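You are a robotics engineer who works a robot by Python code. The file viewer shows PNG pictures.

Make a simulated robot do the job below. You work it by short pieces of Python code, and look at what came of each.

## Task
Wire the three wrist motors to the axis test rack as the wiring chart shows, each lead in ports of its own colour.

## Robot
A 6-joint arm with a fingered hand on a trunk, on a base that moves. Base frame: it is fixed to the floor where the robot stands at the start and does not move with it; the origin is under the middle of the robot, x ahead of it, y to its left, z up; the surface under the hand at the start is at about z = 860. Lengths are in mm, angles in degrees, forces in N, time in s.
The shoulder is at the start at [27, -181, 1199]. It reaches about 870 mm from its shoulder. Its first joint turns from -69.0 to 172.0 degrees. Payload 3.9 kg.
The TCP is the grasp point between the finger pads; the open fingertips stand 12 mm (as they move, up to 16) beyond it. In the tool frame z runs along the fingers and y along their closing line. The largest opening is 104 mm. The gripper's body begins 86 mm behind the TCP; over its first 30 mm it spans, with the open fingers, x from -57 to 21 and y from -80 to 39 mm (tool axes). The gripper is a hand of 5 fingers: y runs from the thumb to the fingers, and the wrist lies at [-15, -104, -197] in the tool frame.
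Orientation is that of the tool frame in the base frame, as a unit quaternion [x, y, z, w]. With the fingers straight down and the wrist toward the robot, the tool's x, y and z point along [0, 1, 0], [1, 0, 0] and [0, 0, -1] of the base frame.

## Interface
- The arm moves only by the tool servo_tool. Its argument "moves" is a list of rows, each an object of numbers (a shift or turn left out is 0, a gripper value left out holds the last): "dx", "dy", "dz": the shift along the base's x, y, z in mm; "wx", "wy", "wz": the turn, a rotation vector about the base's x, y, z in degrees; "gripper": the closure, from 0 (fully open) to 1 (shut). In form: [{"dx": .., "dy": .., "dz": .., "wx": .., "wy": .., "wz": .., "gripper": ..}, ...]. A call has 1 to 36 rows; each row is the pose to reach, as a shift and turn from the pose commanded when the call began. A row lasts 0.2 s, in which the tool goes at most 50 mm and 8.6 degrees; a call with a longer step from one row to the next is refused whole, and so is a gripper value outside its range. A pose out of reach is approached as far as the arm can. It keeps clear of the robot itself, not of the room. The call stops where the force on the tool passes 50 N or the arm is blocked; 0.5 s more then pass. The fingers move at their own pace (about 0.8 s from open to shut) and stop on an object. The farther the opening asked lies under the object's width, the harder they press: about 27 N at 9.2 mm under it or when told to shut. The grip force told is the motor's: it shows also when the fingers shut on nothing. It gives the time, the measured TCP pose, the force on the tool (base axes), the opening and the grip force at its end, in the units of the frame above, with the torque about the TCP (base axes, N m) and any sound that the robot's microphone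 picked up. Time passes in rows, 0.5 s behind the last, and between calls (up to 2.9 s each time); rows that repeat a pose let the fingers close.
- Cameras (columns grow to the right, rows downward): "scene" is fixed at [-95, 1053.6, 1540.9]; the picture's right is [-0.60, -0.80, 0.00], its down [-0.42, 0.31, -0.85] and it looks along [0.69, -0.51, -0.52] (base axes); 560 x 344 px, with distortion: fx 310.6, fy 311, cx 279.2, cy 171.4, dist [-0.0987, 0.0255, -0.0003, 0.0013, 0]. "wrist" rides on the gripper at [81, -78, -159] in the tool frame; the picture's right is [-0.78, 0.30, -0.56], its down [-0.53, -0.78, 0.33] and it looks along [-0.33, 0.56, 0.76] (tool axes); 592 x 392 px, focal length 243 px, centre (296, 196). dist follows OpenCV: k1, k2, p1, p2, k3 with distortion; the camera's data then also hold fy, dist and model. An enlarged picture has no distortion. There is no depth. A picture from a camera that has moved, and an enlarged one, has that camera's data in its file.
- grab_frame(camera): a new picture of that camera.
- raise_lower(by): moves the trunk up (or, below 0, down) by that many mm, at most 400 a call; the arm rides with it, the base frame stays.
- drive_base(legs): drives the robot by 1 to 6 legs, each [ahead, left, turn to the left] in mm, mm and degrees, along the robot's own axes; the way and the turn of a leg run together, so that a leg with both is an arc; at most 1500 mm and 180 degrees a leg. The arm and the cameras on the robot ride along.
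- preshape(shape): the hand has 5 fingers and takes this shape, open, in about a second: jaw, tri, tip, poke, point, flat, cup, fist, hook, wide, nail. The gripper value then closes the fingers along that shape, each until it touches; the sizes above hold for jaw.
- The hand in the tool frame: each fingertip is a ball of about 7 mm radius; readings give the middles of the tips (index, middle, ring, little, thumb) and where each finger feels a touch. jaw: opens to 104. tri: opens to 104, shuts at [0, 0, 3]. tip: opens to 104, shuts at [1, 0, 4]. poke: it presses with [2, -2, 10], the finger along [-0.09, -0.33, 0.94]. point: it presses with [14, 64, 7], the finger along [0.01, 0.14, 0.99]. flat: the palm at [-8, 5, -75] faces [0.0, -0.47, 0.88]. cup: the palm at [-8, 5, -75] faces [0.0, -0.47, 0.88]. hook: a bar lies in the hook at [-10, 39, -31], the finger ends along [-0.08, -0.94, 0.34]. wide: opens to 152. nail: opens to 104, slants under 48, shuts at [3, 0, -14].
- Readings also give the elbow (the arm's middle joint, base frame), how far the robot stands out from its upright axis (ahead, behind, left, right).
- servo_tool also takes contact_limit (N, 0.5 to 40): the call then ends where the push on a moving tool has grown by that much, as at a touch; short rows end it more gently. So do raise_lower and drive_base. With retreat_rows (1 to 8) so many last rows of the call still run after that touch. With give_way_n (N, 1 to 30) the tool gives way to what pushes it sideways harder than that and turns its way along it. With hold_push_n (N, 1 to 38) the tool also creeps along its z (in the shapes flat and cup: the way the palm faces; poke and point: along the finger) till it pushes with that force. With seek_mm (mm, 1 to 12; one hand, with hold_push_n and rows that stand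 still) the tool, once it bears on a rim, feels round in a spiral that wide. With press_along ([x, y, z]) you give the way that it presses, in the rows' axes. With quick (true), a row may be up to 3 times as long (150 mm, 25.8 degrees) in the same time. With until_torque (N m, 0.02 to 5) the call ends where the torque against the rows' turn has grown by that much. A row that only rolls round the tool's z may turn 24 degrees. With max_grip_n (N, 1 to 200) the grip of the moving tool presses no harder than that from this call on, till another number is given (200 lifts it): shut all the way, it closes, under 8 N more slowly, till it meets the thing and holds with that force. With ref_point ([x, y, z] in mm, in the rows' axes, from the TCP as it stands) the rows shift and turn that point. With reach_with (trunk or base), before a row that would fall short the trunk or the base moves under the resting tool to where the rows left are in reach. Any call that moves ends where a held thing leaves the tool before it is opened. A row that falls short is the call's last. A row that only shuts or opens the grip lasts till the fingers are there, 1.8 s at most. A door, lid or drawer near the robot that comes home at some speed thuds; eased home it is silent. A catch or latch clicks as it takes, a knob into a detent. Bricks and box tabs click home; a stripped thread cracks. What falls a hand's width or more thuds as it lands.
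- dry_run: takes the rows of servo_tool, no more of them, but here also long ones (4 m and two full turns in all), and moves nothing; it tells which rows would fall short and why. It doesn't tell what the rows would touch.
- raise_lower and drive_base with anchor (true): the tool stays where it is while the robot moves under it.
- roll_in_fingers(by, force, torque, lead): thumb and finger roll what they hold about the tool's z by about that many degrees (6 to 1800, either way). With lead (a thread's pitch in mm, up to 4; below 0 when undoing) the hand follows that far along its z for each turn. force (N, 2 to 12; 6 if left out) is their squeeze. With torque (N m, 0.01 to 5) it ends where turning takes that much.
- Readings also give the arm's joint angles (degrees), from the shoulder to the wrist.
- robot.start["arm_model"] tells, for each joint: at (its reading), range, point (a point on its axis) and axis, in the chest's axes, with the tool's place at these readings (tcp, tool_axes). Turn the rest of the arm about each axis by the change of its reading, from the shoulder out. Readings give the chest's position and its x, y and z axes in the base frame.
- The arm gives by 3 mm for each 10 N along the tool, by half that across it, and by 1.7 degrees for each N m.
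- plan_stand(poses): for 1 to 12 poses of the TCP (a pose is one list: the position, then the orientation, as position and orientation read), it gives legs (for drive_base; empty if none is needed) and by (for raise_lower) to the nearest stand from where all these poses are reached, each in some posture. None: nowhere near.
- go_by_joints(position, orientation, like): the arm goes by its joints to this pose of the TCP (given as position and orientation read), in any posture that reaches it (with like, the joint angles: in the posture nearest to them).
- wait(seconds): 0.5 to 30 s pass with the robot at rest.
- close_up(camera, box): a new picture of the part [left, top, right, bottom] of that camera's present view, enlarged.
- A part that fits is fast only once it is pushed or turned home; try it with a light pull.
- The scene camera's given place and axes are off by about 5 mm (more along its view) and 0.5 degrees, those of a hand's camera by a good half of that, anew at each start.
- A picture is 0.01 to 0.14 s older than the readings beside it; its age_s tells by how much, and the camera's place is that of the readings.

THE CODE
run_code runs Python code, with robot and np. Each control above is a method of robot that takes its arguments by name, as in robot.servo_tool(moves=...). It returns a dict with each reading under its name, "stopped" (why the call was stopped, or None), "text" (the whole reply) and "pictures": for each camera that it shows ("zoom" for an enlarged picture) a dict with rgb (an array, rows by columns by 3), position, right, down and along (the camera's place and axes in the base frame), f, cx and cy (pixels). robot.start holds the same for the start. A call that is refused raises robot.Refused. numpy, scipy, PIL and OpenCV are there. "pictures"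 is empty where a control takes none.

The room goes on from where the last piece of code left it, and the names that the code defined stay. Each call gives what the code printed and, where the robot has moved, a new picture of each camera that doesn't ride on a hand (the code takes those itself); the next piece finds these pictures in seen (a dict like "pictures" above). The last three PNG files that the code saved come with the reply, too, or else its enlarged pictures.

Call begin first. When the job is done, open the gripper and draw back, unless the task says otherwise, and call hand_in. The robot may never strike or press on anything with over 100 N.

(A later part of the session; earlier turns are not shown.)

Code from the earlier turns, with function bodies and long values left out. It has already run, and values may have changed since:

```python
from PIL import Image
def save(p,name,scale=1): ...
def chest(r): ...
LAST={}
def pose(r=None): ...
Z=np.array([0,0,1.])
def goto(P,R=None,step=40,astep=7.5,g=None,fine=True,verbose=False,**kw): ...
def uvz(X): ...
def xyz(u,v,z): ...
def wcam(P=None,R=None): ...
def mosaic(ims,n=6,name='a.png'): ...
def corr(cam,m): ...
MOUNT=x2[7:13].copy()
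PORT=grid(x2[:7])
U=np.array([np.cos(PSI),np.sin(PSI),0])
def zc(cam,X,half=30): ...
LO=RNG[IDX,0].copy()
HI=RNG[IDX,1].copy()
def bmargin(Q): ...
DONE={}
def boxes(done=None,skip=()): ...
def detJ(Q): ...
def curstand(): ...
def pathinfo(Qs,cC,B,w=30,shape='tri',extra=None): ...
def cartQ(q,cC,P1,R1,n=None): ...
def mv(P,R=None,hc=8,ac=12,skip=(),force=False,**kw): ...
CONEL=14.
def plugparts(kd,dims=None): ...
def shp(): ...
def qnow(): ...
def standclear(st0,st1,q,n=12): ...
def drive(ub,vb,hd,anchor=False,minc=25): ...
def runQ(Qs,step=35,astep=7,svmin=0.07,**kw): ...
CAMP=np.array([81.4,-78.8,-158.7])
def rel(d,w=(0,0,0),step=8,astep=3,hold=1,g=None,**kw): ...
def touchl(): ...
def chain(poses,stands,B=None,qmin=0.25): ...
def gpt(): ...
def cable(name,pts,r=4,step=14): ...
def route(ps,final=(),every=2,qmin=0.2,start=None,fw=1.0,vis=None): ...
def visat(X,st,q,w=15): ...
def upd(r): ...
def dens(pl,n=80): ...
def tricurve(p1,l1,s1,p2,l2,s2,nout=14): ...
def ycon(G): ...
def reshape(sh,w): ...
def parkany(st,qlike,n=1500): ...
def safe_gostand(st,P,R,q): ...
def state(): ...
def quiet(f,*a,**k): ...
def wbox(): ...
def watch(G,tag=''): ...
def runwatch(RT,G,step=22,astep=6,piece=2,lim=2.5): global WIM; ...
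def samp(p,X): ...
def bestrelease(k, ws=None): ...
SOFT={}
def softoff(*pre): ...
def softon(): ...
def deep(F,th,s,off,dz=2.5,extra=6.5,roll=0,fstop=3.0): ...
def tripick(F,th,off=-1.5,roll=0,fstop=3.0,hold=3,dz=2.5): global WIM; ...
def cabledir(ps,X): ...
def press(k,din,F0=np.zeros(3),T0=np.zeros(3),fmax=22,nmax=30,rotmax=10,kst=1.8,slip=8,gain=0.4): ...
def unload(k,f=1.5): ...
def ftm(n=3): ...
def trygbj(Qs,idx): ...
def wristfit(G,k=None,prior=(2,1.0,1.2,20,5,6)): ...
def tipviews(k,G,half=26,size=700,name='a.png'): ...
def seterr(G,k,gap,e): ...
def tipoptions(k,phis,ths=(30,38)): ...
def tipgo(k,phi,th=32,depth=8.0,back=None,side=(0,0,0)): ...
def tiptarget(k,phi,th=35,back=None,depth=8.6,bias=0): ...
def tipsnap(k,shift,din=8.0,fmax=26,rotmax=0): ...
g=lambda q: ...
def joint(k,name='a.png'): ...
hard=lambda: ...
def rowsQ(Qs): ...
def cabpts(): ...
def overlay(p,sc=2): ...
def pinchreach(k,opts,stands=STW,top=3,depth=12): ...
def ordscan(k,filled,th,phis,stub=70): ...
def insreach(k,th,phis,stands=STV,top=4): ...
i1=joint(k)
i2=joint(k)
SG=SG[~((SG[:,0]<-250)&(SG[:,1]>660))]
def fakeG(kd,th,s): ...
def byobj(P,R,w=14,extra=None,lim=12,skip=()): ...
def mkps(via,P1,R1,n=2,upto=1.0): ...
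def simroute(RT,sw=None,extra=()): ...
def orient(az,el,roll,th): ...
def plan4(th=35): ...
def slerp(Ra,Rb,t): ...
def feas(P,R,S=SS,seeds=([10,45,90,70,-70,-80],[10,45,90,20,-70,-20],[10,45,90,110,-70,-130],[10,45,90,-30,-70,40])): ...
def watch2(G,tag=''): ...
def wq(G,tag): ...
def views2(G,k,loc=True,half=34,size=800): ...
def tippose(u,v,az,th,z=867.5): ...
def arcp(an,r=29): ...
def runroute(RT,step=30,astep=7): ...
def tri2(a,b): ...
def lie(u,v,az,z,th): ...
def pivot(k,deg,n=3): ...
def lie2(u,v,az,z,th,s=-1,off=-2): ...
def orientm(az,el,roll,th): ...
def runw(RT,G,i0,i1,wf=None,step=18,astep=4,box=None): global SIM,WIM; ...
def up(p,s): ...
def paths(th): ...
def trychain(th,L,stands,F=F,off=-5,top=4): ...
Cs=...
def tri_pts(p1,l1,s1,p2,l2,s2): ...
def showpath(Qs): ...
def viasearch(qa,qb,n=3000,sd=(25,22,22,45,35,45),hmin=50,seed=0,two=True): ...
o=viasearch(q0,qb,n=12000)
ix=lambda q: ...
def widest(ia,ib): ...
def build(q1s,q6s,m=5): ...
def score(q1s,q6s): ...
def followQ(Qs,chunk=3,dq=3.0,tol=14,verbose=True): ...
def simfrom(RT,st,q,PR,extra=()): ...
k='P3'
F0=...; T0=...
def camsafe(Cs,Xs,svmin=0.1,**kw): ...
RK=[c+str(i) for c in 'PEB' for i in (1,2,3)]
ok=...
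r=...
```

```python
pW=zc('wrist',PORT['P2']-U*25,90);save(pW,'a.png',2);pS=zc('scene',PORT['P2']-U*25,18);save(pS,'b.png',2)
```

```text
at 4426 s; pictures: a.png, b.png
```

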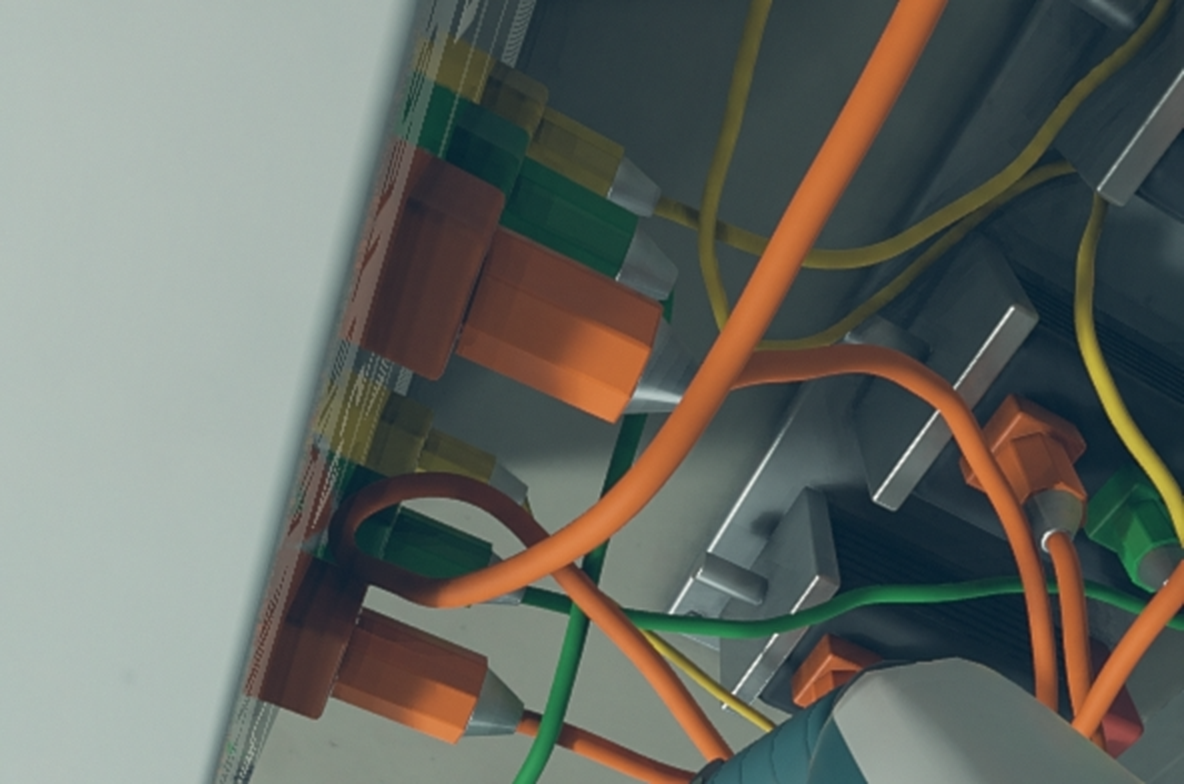

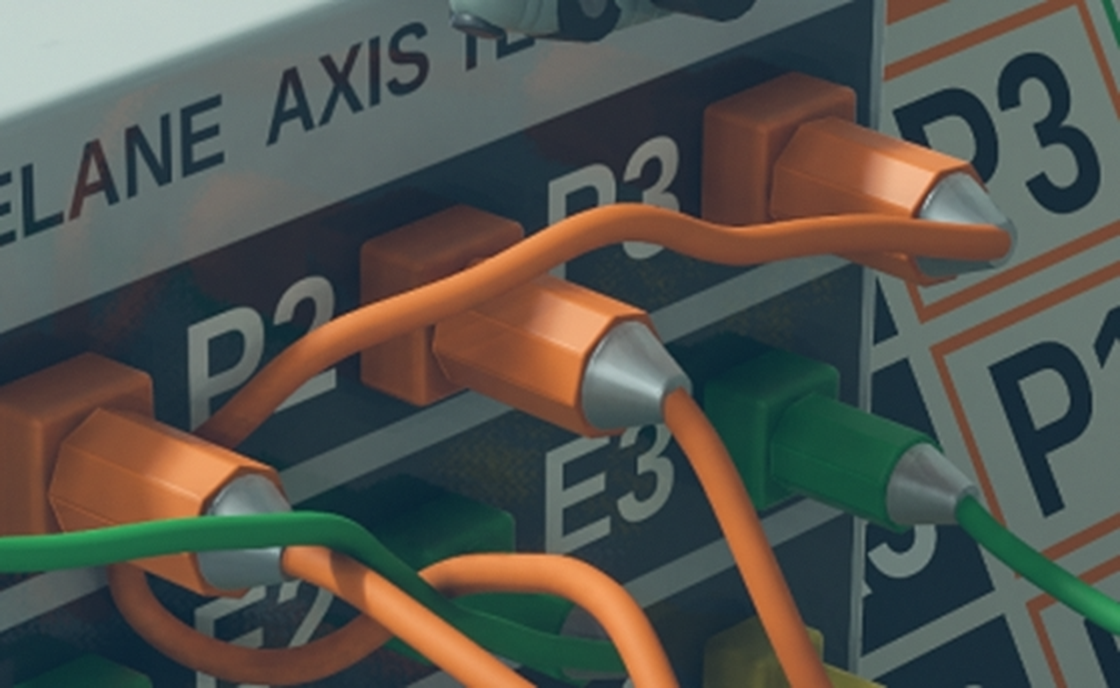

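```python
Sx=[(1010,243),(900,232),(800,245),(740,248),(680,228),(630,220),(560,245),(480,285),(400,312),(330,340),(270,385),(210,445)]
print(tri_pts(pW,[(920,0),(850,130),(780,255),(725,360),(670,450),(610,520),(540,562),(440,595)],2,pS,Sx,2))
print(tri_pts(pW,[(760,365),(850,360),(920,390),(970,440),(1010,520)],2,pS,[(675,400),(720,490),(760,580),(805,688)],2))
```

```text
[([757, 202, 1111], np.float64(0.7)), ([758, 221, 1116], np.float64(0.4)), ([759, 241, 1120], np.float64(0.3)), ([760, 260, 1126], np.float64(0.2)), ([763, 276, 1134], np.float64(0.8)), ([767, 294, 1135], np.float64(0.3)), ([775, 313, 1128], np.float64(0.8)), ([792, 338, 1119], np.float64(0.1))]
[([741, 274, 1074], np.float64(0.1)), ([716, 271, 1053], np.float64(9.5)), ([699, 268, 1059], np.float64(25.4)), ([683, 270, 1068], np.float64(36.0)), ([666, 279, 1079], np.float64(43.9))]
at 4426 s; pictures: none, as the robot has not moved
```

```python
cable('A4P',[(608,417,1005),(615,412,1060),(660,392,1105),(730,355,1105),(770,345,1085),(795,340,1060),(812,345,1080),(792,338,1119),(775,313,1128),(767,294,1135),(763,276,1134),(760,260,1126),(759,241,1120),(758,221,1116),(757,200,1110),(758,177,1102)],r=4)
k='P2'
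SR2=SG[(SG[:,1]<=575)&(SG[:,3]>=1270)]
for s,th,phi in ((-1,60,0),(-1,60,-20),(-1,70,0),(-1,70,-20),(-1,50,-20),(-1,60,20),(-1,40,-20)):
    Gt,P,R=pinchpose(k,phi,th,s,12.3)
    b,bq=feas(P,R,S=SR2,seeds=([40,20,80,40,-70,-70],[40,30,70,20,-50,-50],[20,45,90,70,-70,-80]));j=b.argmax()
    print(s,th,phi,[{a_:b_[0] for a_,b_ in byobj(P-R[:,2]*t,R,w=32,lim=12,skip=(k,'plug'+k)).items()} for t in (0,25)],'%.2f'%b[j],SR2[j],bq[j].round())
```

```text
-1 60 0 [{'CE2': 10.3, 'CA6P': 8.4, 'CA4E': 7.4, 'CA4P': -7.9}, {'CA6P': 4.7, 'CA4P': -6.8}] 1.65 [  20.  575.   15. 1270.] [  42.   45.   76.   76.  -65. -106.]
-1 60 -20 [{'CE2': -0.2, 'CA6P': 7.0, 'CA4E': -2.4, 'CA4P': -11.0}, {'CE2': 8.5, 'CA6P': 5.1, 'CA4E': 5.2, 'CA4P': -8.6}] 1.74 [  20.  575.   15. 1340.] [  39.   36.   76.   54.  -67. -114.]
-1 70 0 [{'CE2': 8.7, 'CA5E': 9.9, 'CA6P': -2.8, 'CA4E': 6.2, 'CA4P': -5.1}, {'CA6P': 4.6, 'CA4P': -2.7}] 1.35 [ -40.  500.   15. 1340.] [  47.   30.   58.   72.  -51. -128.]
-1 70 -20 [{'CE2': -2.4, 'CA6P': 2.7, 'CA4E': -4.5, 'CA4P': -12.0}, {'CE2': 6.9, 'CA6P': 3.3, 'CA4E': 4.2, 'CA4P': -6.7}] 1.63 [  20.  500.   15. 1340.] [  33.   29.   85.   48.  -59. -116.]
-1 50 -20 [{'CE2': 1.9, 'CA6P': 7.0, 'CA4E': -0.5, 'CA4P': -9.4}, {'CE2': 9.8, 'CA6P': 7.5, 'CA4E': 6.8, 'CA4P': -10.4}] 1.72 [ -40.  425.   30. 1340.] [ 44.  35.  71.  39. -72. -97.]
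-1 60 20 [{'CA6P': 1.5, 'CA4P': -3.5}, {'CA6P': 4.0, 'CA4P': -2.0}] 1.27 [  20.  575.   15. 1340.] [  39.   45.   58.  102.  -58. -122.]
-1 40 -20 [{'CE2': 4.0, 'CA6P': 6.8, 'CA4E': 1.5, 'CA4P': -7.3}, {'CA6P': 9.4, 'CA4E': 10.0, 'CA4P': -12.7}] 1.42 [  20.  500.   30. 1340.] [ 32.  50.  83.  54. -79. -85.]
at 4426 s; pictures: none, as the robot has not moved
```

```python
MK=['A%d%s'%(i,c) for i in (4,5,6) for c in 'PEB']
r=mv(pose()[0]+xyz(-70,-60,10),step=25,hc=20);print(qnow())
drive(-250,275,15)
print(uvz(pose()[0]),qnow())
Cs=[xyz(u,v,958) for u in (260,320,380) for v in (0,60,120)]
o=camplan(Cs,[PORT[x] for x in ('A4P','A4B','A6P','A6B')],n=3000,top=150,hmin=40)
for sc,P,R,q,h in o[:8]: print(uvz(P+R@CAMP).round(),uvz(P).round(),q.round(),detJ(q[None]),round(h))
```

```text
Traceback (most recent call last):
  File "code632", line 2, in <module>
    r=mv(pose()[0]+xyz(-70,-60,10),step=25,hc=20);print(qnow())
  File "code22", line 32, in mv
    if Qs is None: raise RuntimeError('no straight path')
                   ^^^^^^^^^^^^^^^^^^^^^^^^^^^^^^^^^^^^^^
RuntimeError: no straight path
at 4426 s; pictures: none, as the robot has not moved
```

```python
print(uvz(pose()[0]));drive(-250,275,15)
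print(uvz(pose()[0]),qnow())
Cs=[xyz(u,v,958) for u in (260,320,380) for v in (0,60,120)]
o=camplan(Cs,[PORT[x] for x in ('A4P','A4B','A6P','A6B')],n=3000,top=150,hmin=40)
for sc,P,R,q,h in o[:8]: print(uvz(P+R@CAMP).round(),uvz(P).round(),q.round(),detJ(q[None]),round(h))
```

```text
[ 744.4  344.1 1226.4]
stand [-247.4  279.1   14.8 1336.9]
[ 477.9  351.5 1226.1] [  76.9    3.    42.    38.7 -100.3  131.3]
cam cands 516 85 [(32, [380.0, 0.0, 958.0], 52), (35, [380.0, 60.0, 958.0], 54), (41, [380.0, 0.0, 958.0], 68)]
[380.   0. 958.] [399. 194. 964.] [ 27.  26.  69.  86. -77. 158.] (array([-1.2]), array([0.3])) 52
[380.  60. 958.] [ 435.  239. 1013.] [ 25.  21.  74.  92. -59. 160.] (array([-1.1]), array([0.3])) 54
[380.   0. 958.] [ 410.  187. 1003.] [ 28.  29.  67. 100. -75. 160.] (array([-1.1]), array([0.2])) 68
[380.  60. 958.] [ 440.  227. 1039.] [ 24.  22.  75. 103. -52. 151.] (array([-1.]), array([0.2])) 66
[380.   0. 958.] [ 430.  181. 1012.] [ 28.  29.  67. 101. -68. 161.] (array([-1.1]), array([0.2])) 55
[320.  60. 958.] [ 411.  203. 1053.] [ 12.  24.  92. 101. -35. 162.] (array([-0.7]), array([0.2])) 95
[320.  60. 958.] [ 399.  216. 1045.] [ 11.  24.  92. 100. -40. 159.] (array([-0.7]), array([0.2])) 95
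[320.  -0. 958.] [ 391.  176. 1003.] [ 10.  30.  90.  94. -48. 161.] (array([-0.8]), array([0.3])) 78
at 4429 s; pictures: scene
```

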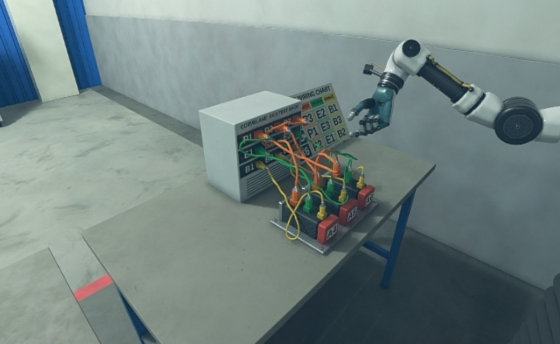

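```python
def gosafe(P,R,q,vias=(),svmin=0.1,hmin=45):
    cC=chest(LAST);B=boxes();q0=qnow();rs=np.random.RandomState(0);best=None;cands=[]
    Qc=cartQ(q0,cC,P,R)
    if Qc is not None and np.abs(Qc[-1]-q).max()<10: cands.append(Qc)
    lin=lambda a,b,n:[a+(b-a)*t for t in np.linspace(0,1,n)]
    cands.append(np.array(lin(q0,q,30)))
    for i in range(250):
        m=np.clip((q0+q)/2+rs.randn(6)*[14,12,14,20,15,15],LO+10,HI-10);cands.append(np.array(lin(q0,m,16)+lin(m,q,16)[1:]))
    for Q in cands:
        d,sv=detJ(Q)
        if not (d<0).all() or sv.min()<svmin: continue
        I=pathinfo(Q,cC,B,LAST['grip_width'],shp(),None);lim=min(hmin,I['hand'][0]-3,I['hand'][-1]-3)
        if I['mg'].min()<4 or I['hand'].min()<lim or I['arm'].min()<min(45,I['arm'][0]-3,I['arm'][-1]-3) or I['self'].min()<22: continue
        sc=np.minimum(I['hand'],100).mean()+np.minimum(I['arm'],100).mean()*0.5+100*min(sv.min(),0.2)-np.abs(np.diff(Q,axis=0)).max(1).sum()*0.15
        if best is None or sc>best[0]: best=(sc,Q,I,sv)
    if best is None: raise RuntimeError('no safe path')
    sc,Q,I,sv=best;print('go',Q[-1].round(),'hand %.0f arm %.0f self %.0f sv %.2f'%(I['hand'].min(),I['arm'].min(),I['self'].min(),sv.min()));runQ(Q);goto(P,R);upd(robot.wait(seconds=0.5))
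sc,P,R,q,h=o[6];gosafe(P,R,q)
print(uvz(corr(wcam(),MOUNT)['position']));ims=gaps(MK,size=420);pw=robot.grab_frame(camera='wrist')['pictures']['wrist'];save(pw,'b.png',2)
```

```text
go [ 11.  24.  92. 100. -40. 159.] hand 64 arm 162 self 24 sv 0.15
[324.3  57.5 955.9]
at 4437 s; pictures: scene, a.png, b.png
```

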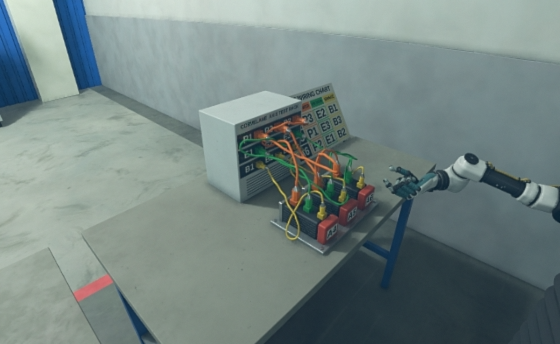

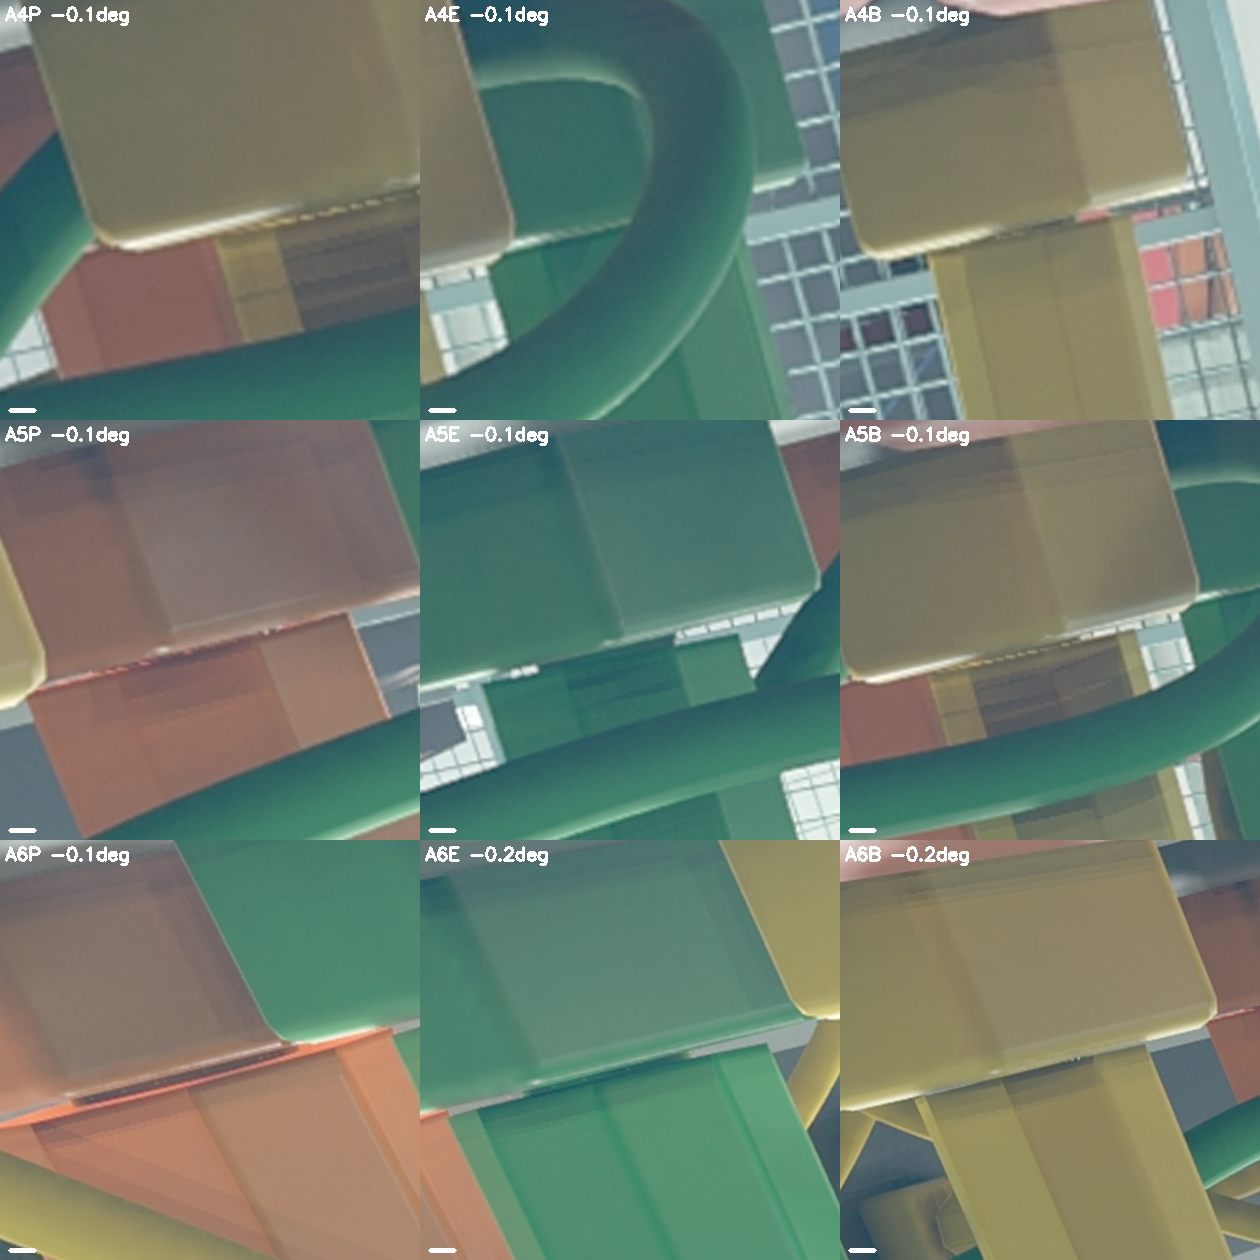

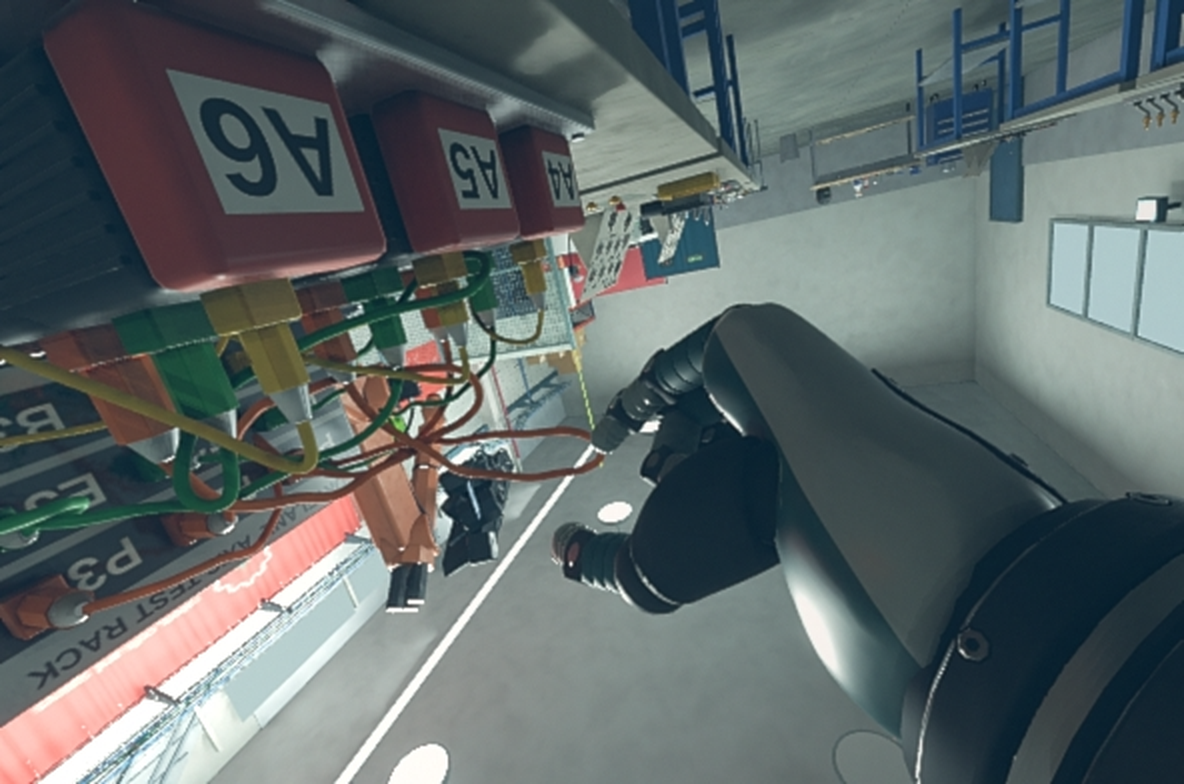

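```python
Cs=[xyz(u,v,958) for u in (300,340) for v in (215,235,255)]
o=camplan(Cs,[PORT[x] for x in ('A4P','A4B','A6P','A6B')],n=3000,top=150,hmin=45)
o=[x for x in o if detJ(x[3][None])[0][0]<0 and detJ(x[3][None])[1][0]>0.13 and x[3][4]<0]
for sc,P,R,q,h in o[:4]: print(uvz(P+R@CAMP).round(),uvz(P).round(),q.round(),round(h))
sc,P,R,q,h=o[0];gosafe(P,R,q)
print(uvz(corr(wcam(),MOUNT)['position']));ims=gaps(MK,size=420);pw=robot.grab_frame(camera='wrist')['pictures']['wrist'];save(pw,'b.png',2)
```

```text
cam cands 22 0 []
Traceback (most recent call last):
  File "code635", line 5, in <module>
    sc,P,R,q,h=o[0];gosafe(P,R,q)
               ~^^^
IndexError: list index out of range
at 4437 s; pictures: none, as the robot has not moved
```

```python
st=curstand();print(np.min(standclear(st,(st[0]-20,st[1]+170,st[2],st[3]),qnow())))
drive(st[0]-20,st[1]+80,st[2],minc=40);upd(robot.wait(seconds=0.5))
c_=uvz(corr(wcam(),MOUNT)['position']);print(c_)
ims=gaps(MK,size=420)
```

```text
87.19755554199219
stand [-267.7  358.2   15.1 1337.7]
[303.5 138.  955.5]
A6P not seen
A6E not seen
A6B not seen
at 4439 s; pictures: scene, a.png
```

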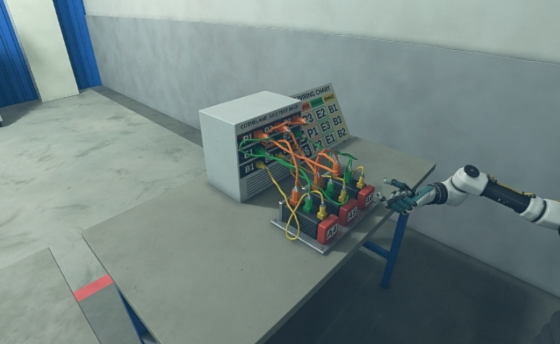

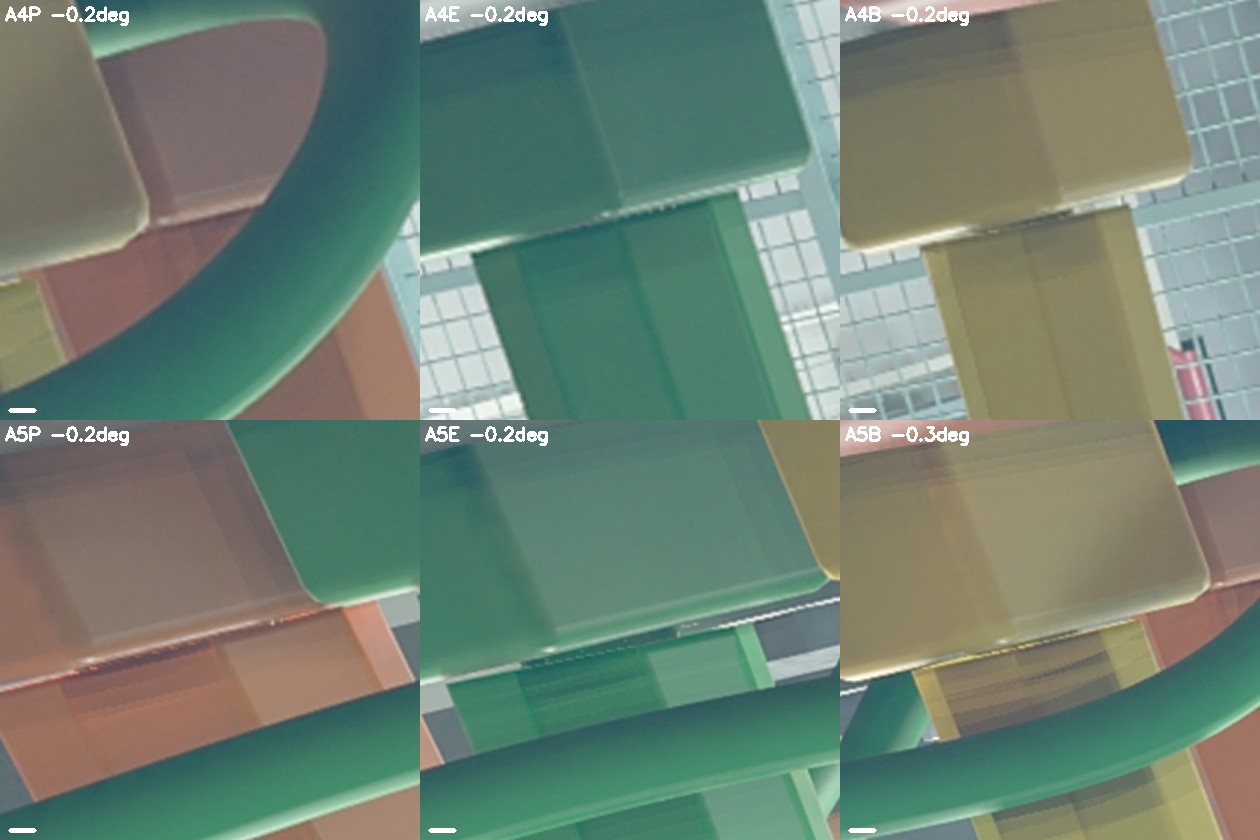

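```python
i1=gaps(['A5E'],size=800,half=14,name=None)
st=curstand();drive(st[0],st[1]+75,st[2],minc=40);upd(robot.wait(seconds=0.5))
print(uvz(corr(wcam(),MOUNT)['position']))
i2=gaps(['A4P'],size=800,half=17,name=None);mosaic(i1+i2,name='a.png')
pw=robot.grab_frame(camera='wrist')['pictures']['wrist'];save(pw,'b.png',2)
```

```text
Traceback (most recent call last):
  File "code637", line 1, in <module>
    i1=gaps(['A5E'],size=800,half=14,name=None)
  File "code12", line 41, in mosaic
    Image.fromarray(M).save(name)
    ~~~~~~~~~~~~~~~~~~~~~~~^^^^^^
ValueError: unknown file extension:
at 4439 s; pictures: 5768_zoom.png
```

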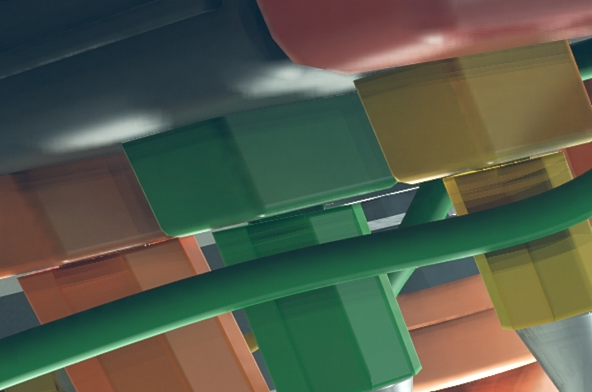

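```python
i1=gaps(['A5E'],size=800,half=14,name='a.png')
st=curstand();drive(st[0],st[1]+75,st[2],minc=40);upd(robot.wait(seconds=0.5))
print(uvz(corr(wcam(),MOUNT)['position']))
i2=gaps(['A4P'],size=800,half=17,name='a.png');mosaic(i1+i2,name='a.png')
pw=robot.grab_frame(camera='wrist')['pictures']['wrist'];save(pw,'b.png',2)
```

```text
stand [-266.1  433.9   15.2 1336. ]
[304.6 214.5 954.7]
at 4441 s; pictures: scene, a.png, b.png
```

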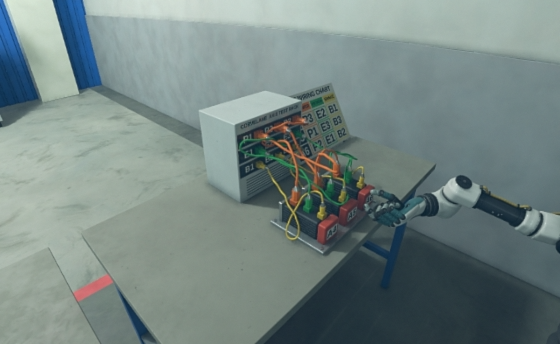

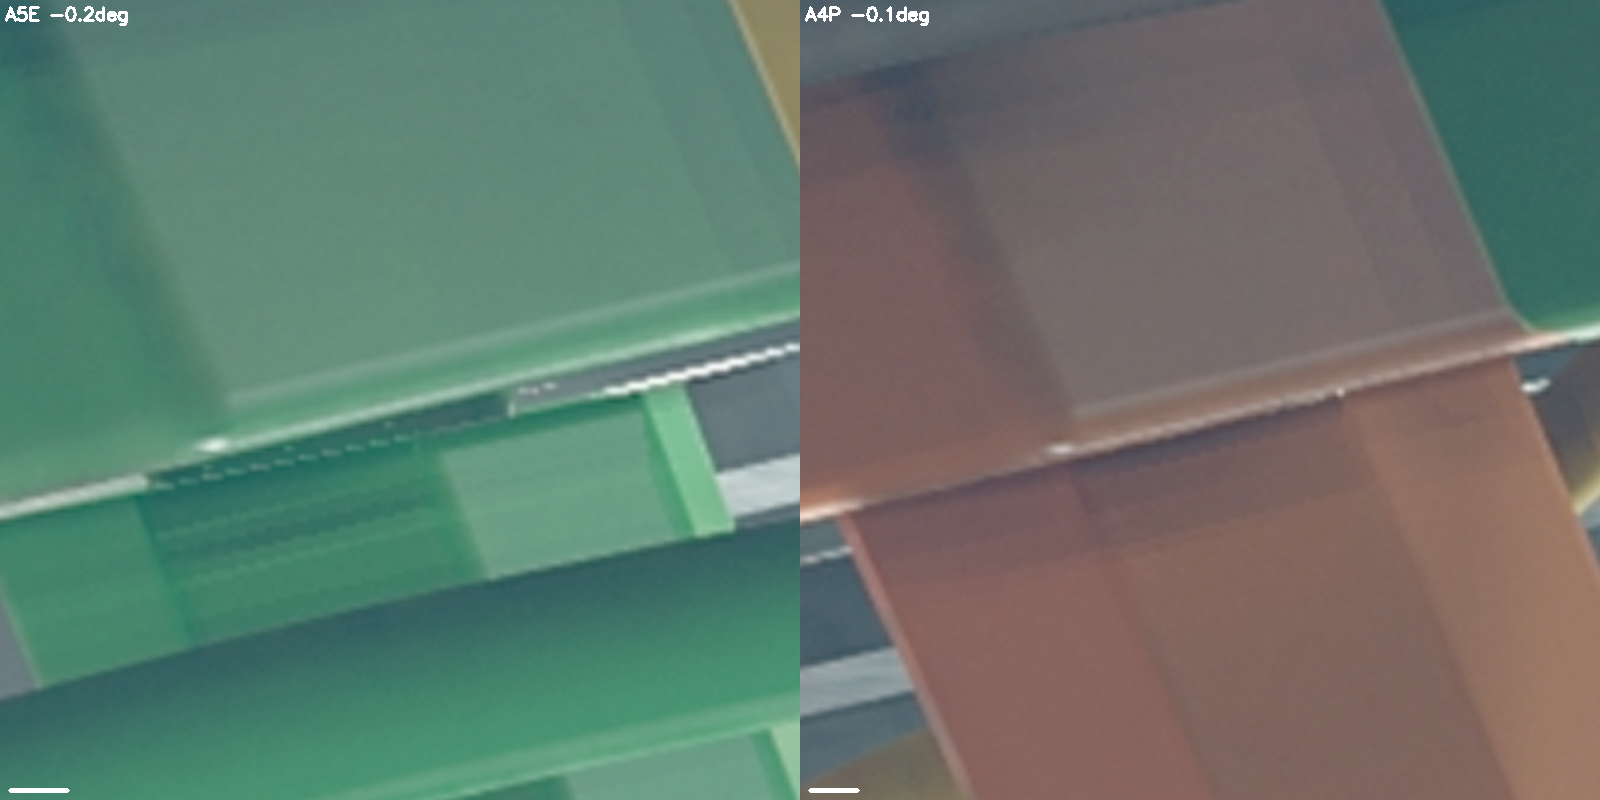

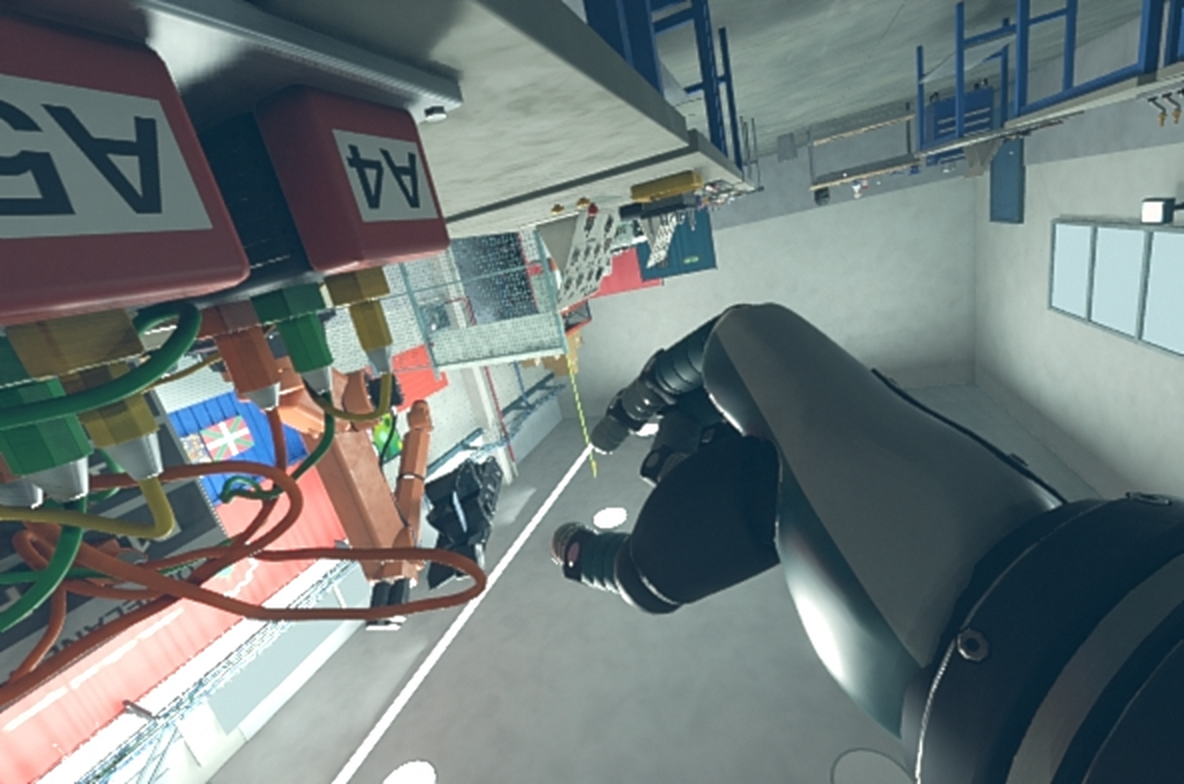

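```python
pS=zc('scene',xyz(560,290,1010),30);Image.fromarray(overlay(pS,3)).save('a.png')
Image.fromarray(overlay(pw,3)).save('b.png')
for kk in ('A5E','A6P','A4B'): pinchscan(kk,phis=range(-90,121,15),ths=(25,38,50,60,70),top=7)
```

```text
A5E (1, 38, 0, (12.6, 'plugA5B', 0), (-5.6, 'CA5B_9', 21))
A5E (-1, 60, 30, (14.9, 'plugA5B', 9), (-7.9, 'CA5B_6', 2))
A5E (-1, 70, 30, (19.9, 'plugA5B', 9), (-9.1, 'CA5B_6', 2))
A5E (-1, 50, 30, (9.0, 'plugA5B', 10), (-6.4, 'CA5B_6', 1))
A5E (1, 38, -15, (6.6, 'plugA5B', 8), (-5.5, 'CA5B_9', 8))
A5E (-1, 70, 45, (12.6, 'plugA5B', 10), (-13.0, 'CA5B_6', 2))
A5E (-1, 60, 15, (7.4, 'plugA5B', 32), (-8.6, 'CA5B_10', 27))
A6P (-1, 70, 30, (17.8, 'plugA6E', 10), (-9.6, 'CE1_28', 26))
A6P (-1, 70, 15, (11.2, 'plugA6E', 32), (-7.5, 'CE1_28', 32))
A6P (-1, 25, 120, (14.5, 'f6', 32), (-11.8, 'CA5E_22', 6))
A6P (-1, 50, 120, (14.2, 'plugA6E', 9), (-11.6, 'CA5E_22', 18))
A6P (-1, 38, 120, (15.2, 'plugA6E', 8), (-12.6, 'CA5E_22', 2))
A6P (-1, 60, 30, (13.2, 'plugA6E', 9), (-11.1, 'CE1_29', 27))
A6P (1, 38, 0, (13.2, 'plugA6E', 0), (-11.7, 'CE1_27', 8))
A4B (1, 25, -60, (18.9, 'plugA4E', 1), (17.5, 'CA4B_27', 32))
A4B (1, 25, -45, (22.4, 'plugA4E', 0), (17.7, 'CA4B_27', 32))
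A4B (1, 25, -30, (25.0, 'm4', 0), (17.8, 'CA4B_27', 32))
A4B (1, 25, -15, (25.0, 'm4', 0), (18.0, 'CA4B_27', 32))
A4B (1, 25, 0, (25.0, 'm4', 0), (18.1, 'CA4B_27', 32))
A4B (1, 25, 15, (25.0, 'm4', 0), (18.2, 'CA4B_27', 32))
A4B (1, 25, 30, (25.0, 'm4', 0), (17.8, 'CA4B_27', 32))
at 4441 s; pictures: a.png, b.png
```

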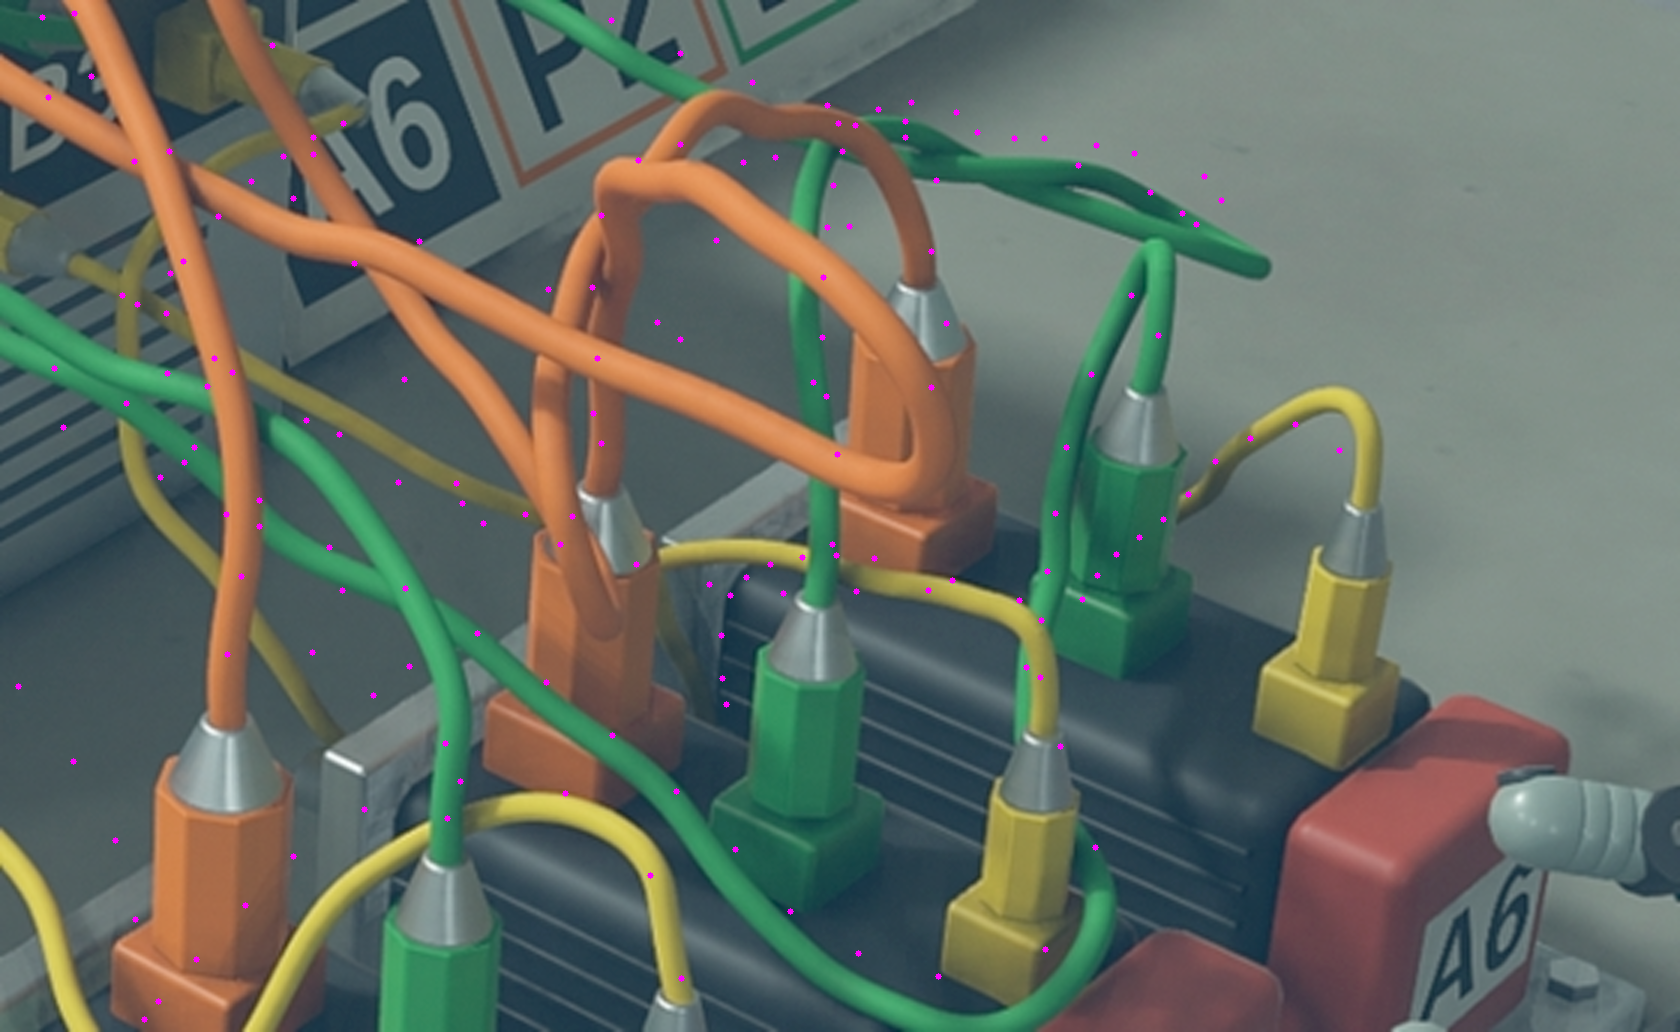

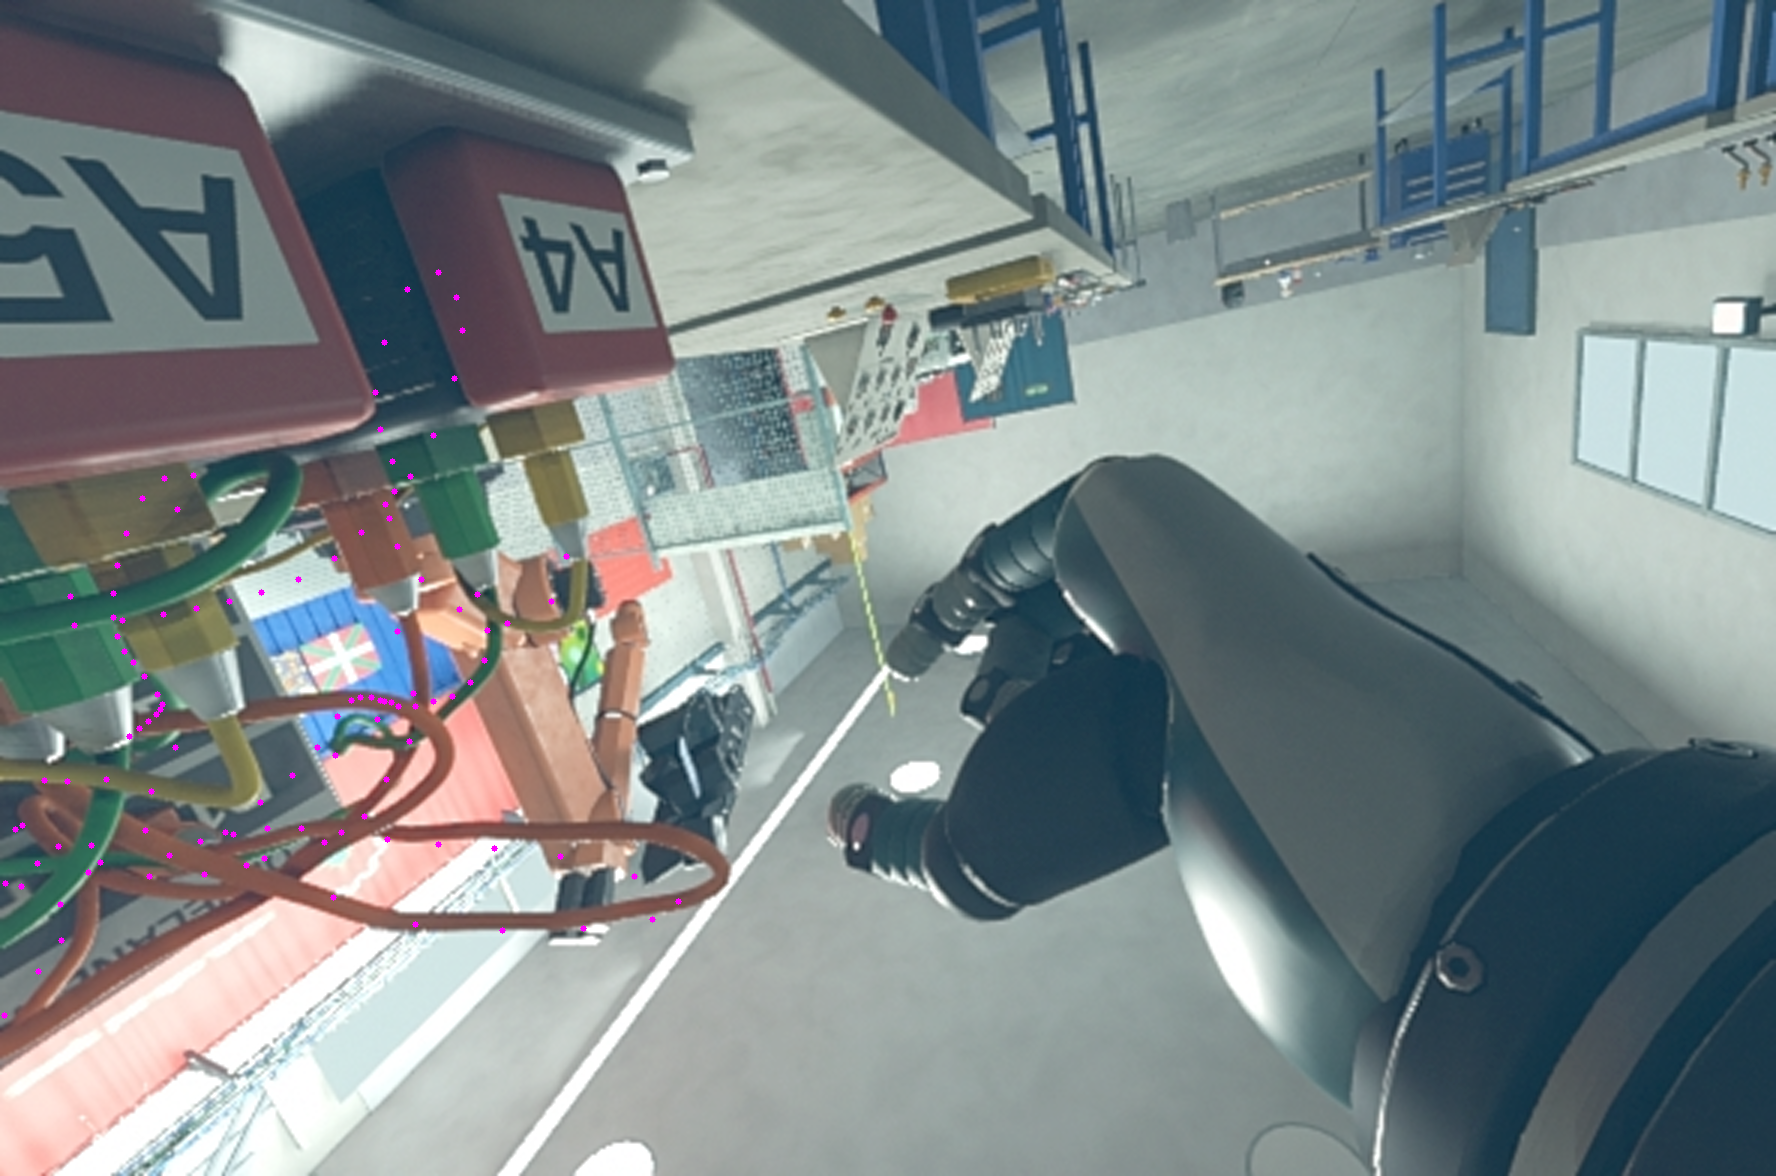

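```python
k='A5E';print(plugparts('E')['cone'].round(1)[[0,-1]] if 'cone' in plugparts('E') else list(plugparts('E')),CONEL)
cp=cabpts();print(cp['A5B'][:14].round().tolist());print(cp['A5E'][:8].round().tolist());print(cp['A5P'][:16].round().tolist())
for back in (9,14.5,19):
  for th in (36,42):
    for phi in (-12,0,12):
        Gt,P,R=pinchpose(k,phi,th,1,12.1,back=back)
        o={}
        for t in (0,15,30,50,80):
            for a_,b_ in byobj(P-R[:,2]*t,R,w=(26 if t else 18),lim=8,skip=(k,'plug'+k)).items(): o[a_]=min(o.get(a_,99),b_[0])
        print(back,th,phi,o)
```

```text
[[-14.5   8.3   0. ]
 [-28.5   3.5  -1.3]] 14.0
[[621.0, 230.0, 914.0], [617.0, 239.0, 927.0], [611.0, 250.0, 946.0], [603.0, 260.0, 964.0], [595.0, 268.0, 974.0], [586.0, 274.0, 984.0], [574.0, 280.0, 994.0], [563.0, 286.0, 1002.0], [551.0, 292.0, 1008.0], [530.0, 297.0, 1014.0], [512.0, 298.0, 1004.0]]
[[556.0, 300.0, 1013.0], [561.0, 292.0, 1028.0], [572.0, 282.0, 1032.0], [582.0, 269.0, 1036.0], [591.0, 256.0, 1041.0], [600.0, 242.0, 1043.0], [610.0, 226.0, 1044.0], [618.0, 211.0, 1043.0]]
[[608.0, 304.0, 1017.0], [602.0, 316.0, 1042.0], [595.0, 330.0, 1066.0], [586.0, 342.0, 1090.0], [570.0, 354.0, 1111.0], [552.0, 369.0, 1126.0], [529.0, 384.0, 1136.0], [502.0, 392.0, 1138.0], [484.0, 390.0, 1126.0], [490.0, 381.0, 1108.0], [516.0, 376.0, 1096.0], [544.0, 374.0, 1093.0], [574.0, 374.0, 1092.0], [602.0, 374.0, 1091.0], [632.0, 374.0, 1090.0], [660.0, 376.0, 1090.0]]
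9 36 -12 {'CA5B': -6.0, 'CE1': 2.0, 'CA5E': 5.6, 'plugA5B': 7.4}
9 36 0 {'CA5B': -5.6, 'CE1': 1.9, 'CA5E': 5.0}
9 36 12 {'CA5B': -7.1, 'CE1': 3.0, 'CA5E': 4.6}
9 42 -12 {'CA5B': -5.8, 'CE1': 2.0, 'CA5E': 3.8}
9 42 0 {'CA5B': -1.4, 'CE1': 1.9, 'CA5E': 3.2}
9 42 12 {'CA5B': -6.4, 'CE1': 3.1, 'CA5E': 2.7}
14.5 36 -12 {'CA5B': -6.0, 'CE1': 7.1, 'CA5E': 4.7}
14.5 36 0 {'CA5B': -1.6, 'CE1': 7.0, 'CA5E': 5.0}
14.5 36 12 {'CA5B': -7.1, 'CE1': 7.8, 'CA5E': 4.8}
14.5 42 -12 {'CA5B': -5.8, 'CE1': 7.1, 'CA5E': 4.7}
14.5 42 0 {'CA5B': -2.5, 'CE1': 7.1, 'CA5E': 5.0}
14.5 42 12 {'CA5B': -5.1, 'CE1': 7.8, 'CA5E': 4.8}
19 36 -12 {'CA5B': -6.0, 'CA5E': 1.6}
19 36 0 {'CA5B': -3.3, 'CA5E': 2.0}
19 36 12 {'CA5B': -7.5, 'CA5E': 1.7}
19 42 -12 {'CA5B': -5.4, 'CA5E': 1.6}
19 42 0 {'CA5B': -3.5, 'CA5E': 1.9}
19 42 12 {'CA5B': -8.1, 'CA5E': 1.7}
at 4441 s; pictures: none, as the robot has not moved
```

```python
k='A5E';Gt,P,R=pinchpose(k,0,42,1,12.1,back=10.5)
S6_=[(u,v,h,z) for u in (-250.,-200.,-150.,-110.) for v in (500.,575.,650.,725.) for h in (0.,15.,30.) for z in (1270.,1340.)]
A=chain([(P-R[:,2]*110,R),(P,R)],S6_);A=[a for a in A if a['det']<0 and a['qs'][0][4]<0]
Gt4,P4,R4=pinchpose('A4B',-15,28,1,12.3,back=7)
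for a in A[:10]:
    A4=[x for x in chain([(P4-R4[:,2]*70,R4),(P4,R4)],[a['st']]) if x['det']<0 and x['qs'][0][4]<0]
    print(a['st'],round(a['qual'],2),a['qs'][1].round(),visat(PORT[k]+Z*15,np.array(a['st']),a['qs'][1]),[(round(x['qual'],2),x['qs'][1].round().tolist()) for x in A4[:1]])
print(qnow())
```

```text
(-200.0, 500.0, 15.0, 1340.0) 1.42 [  40.   26.   60.   61.  -61. -112.] True []
(-110.0, 650.0, 0.0, 1270.0) 1.42 [  43.   28.   69.   68.  -77. -113.] True []
(-150.0, 575.0, 15.0, 1340.0) 1.42 [  27.   38.   72.   74.  -60. -110.] True []
(-200.0, 575.0, 15.0, 1270.0) 1.42 [  43.   36.   63.   69.  -68. -110.] True []
(-200.0, 500.0, 15.0, 1270.0) 1.41 [  41.   28.   71.   59.  -67. -101.] True []
(-150.0, 500.0, 15.0, 1340.0) 1.4 [  27.   29.   79.   62.  -60. -102.] True []
(-110.0, 650.0, 0.0, 1340.0) 1.36 [  43.   26.   56.   69.  -72. -125.] True []
(-150.0, 575.0, 0.0, 1270.0) 1.28 [  48.   17.   64.   57.  -75. -112.] True []
(-250.0, 500.0, 30.0, 1340.0) 1.23 [  34.   44.   55.   77.  -54. -113.] True [(np.float64(0.52), [15.0, 24.0, 84.0, 19.0, -32.0, -68.0])]
(-150.0, 500.0, 15.0, 1270.0) 1.19 [ 29.  33.  88.  61. -66. -92.] True []
[ 11.   23.5  92.7  99.  -39.4 159.3]
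at 4441 s; pictures: none, as the robot has not moved
```

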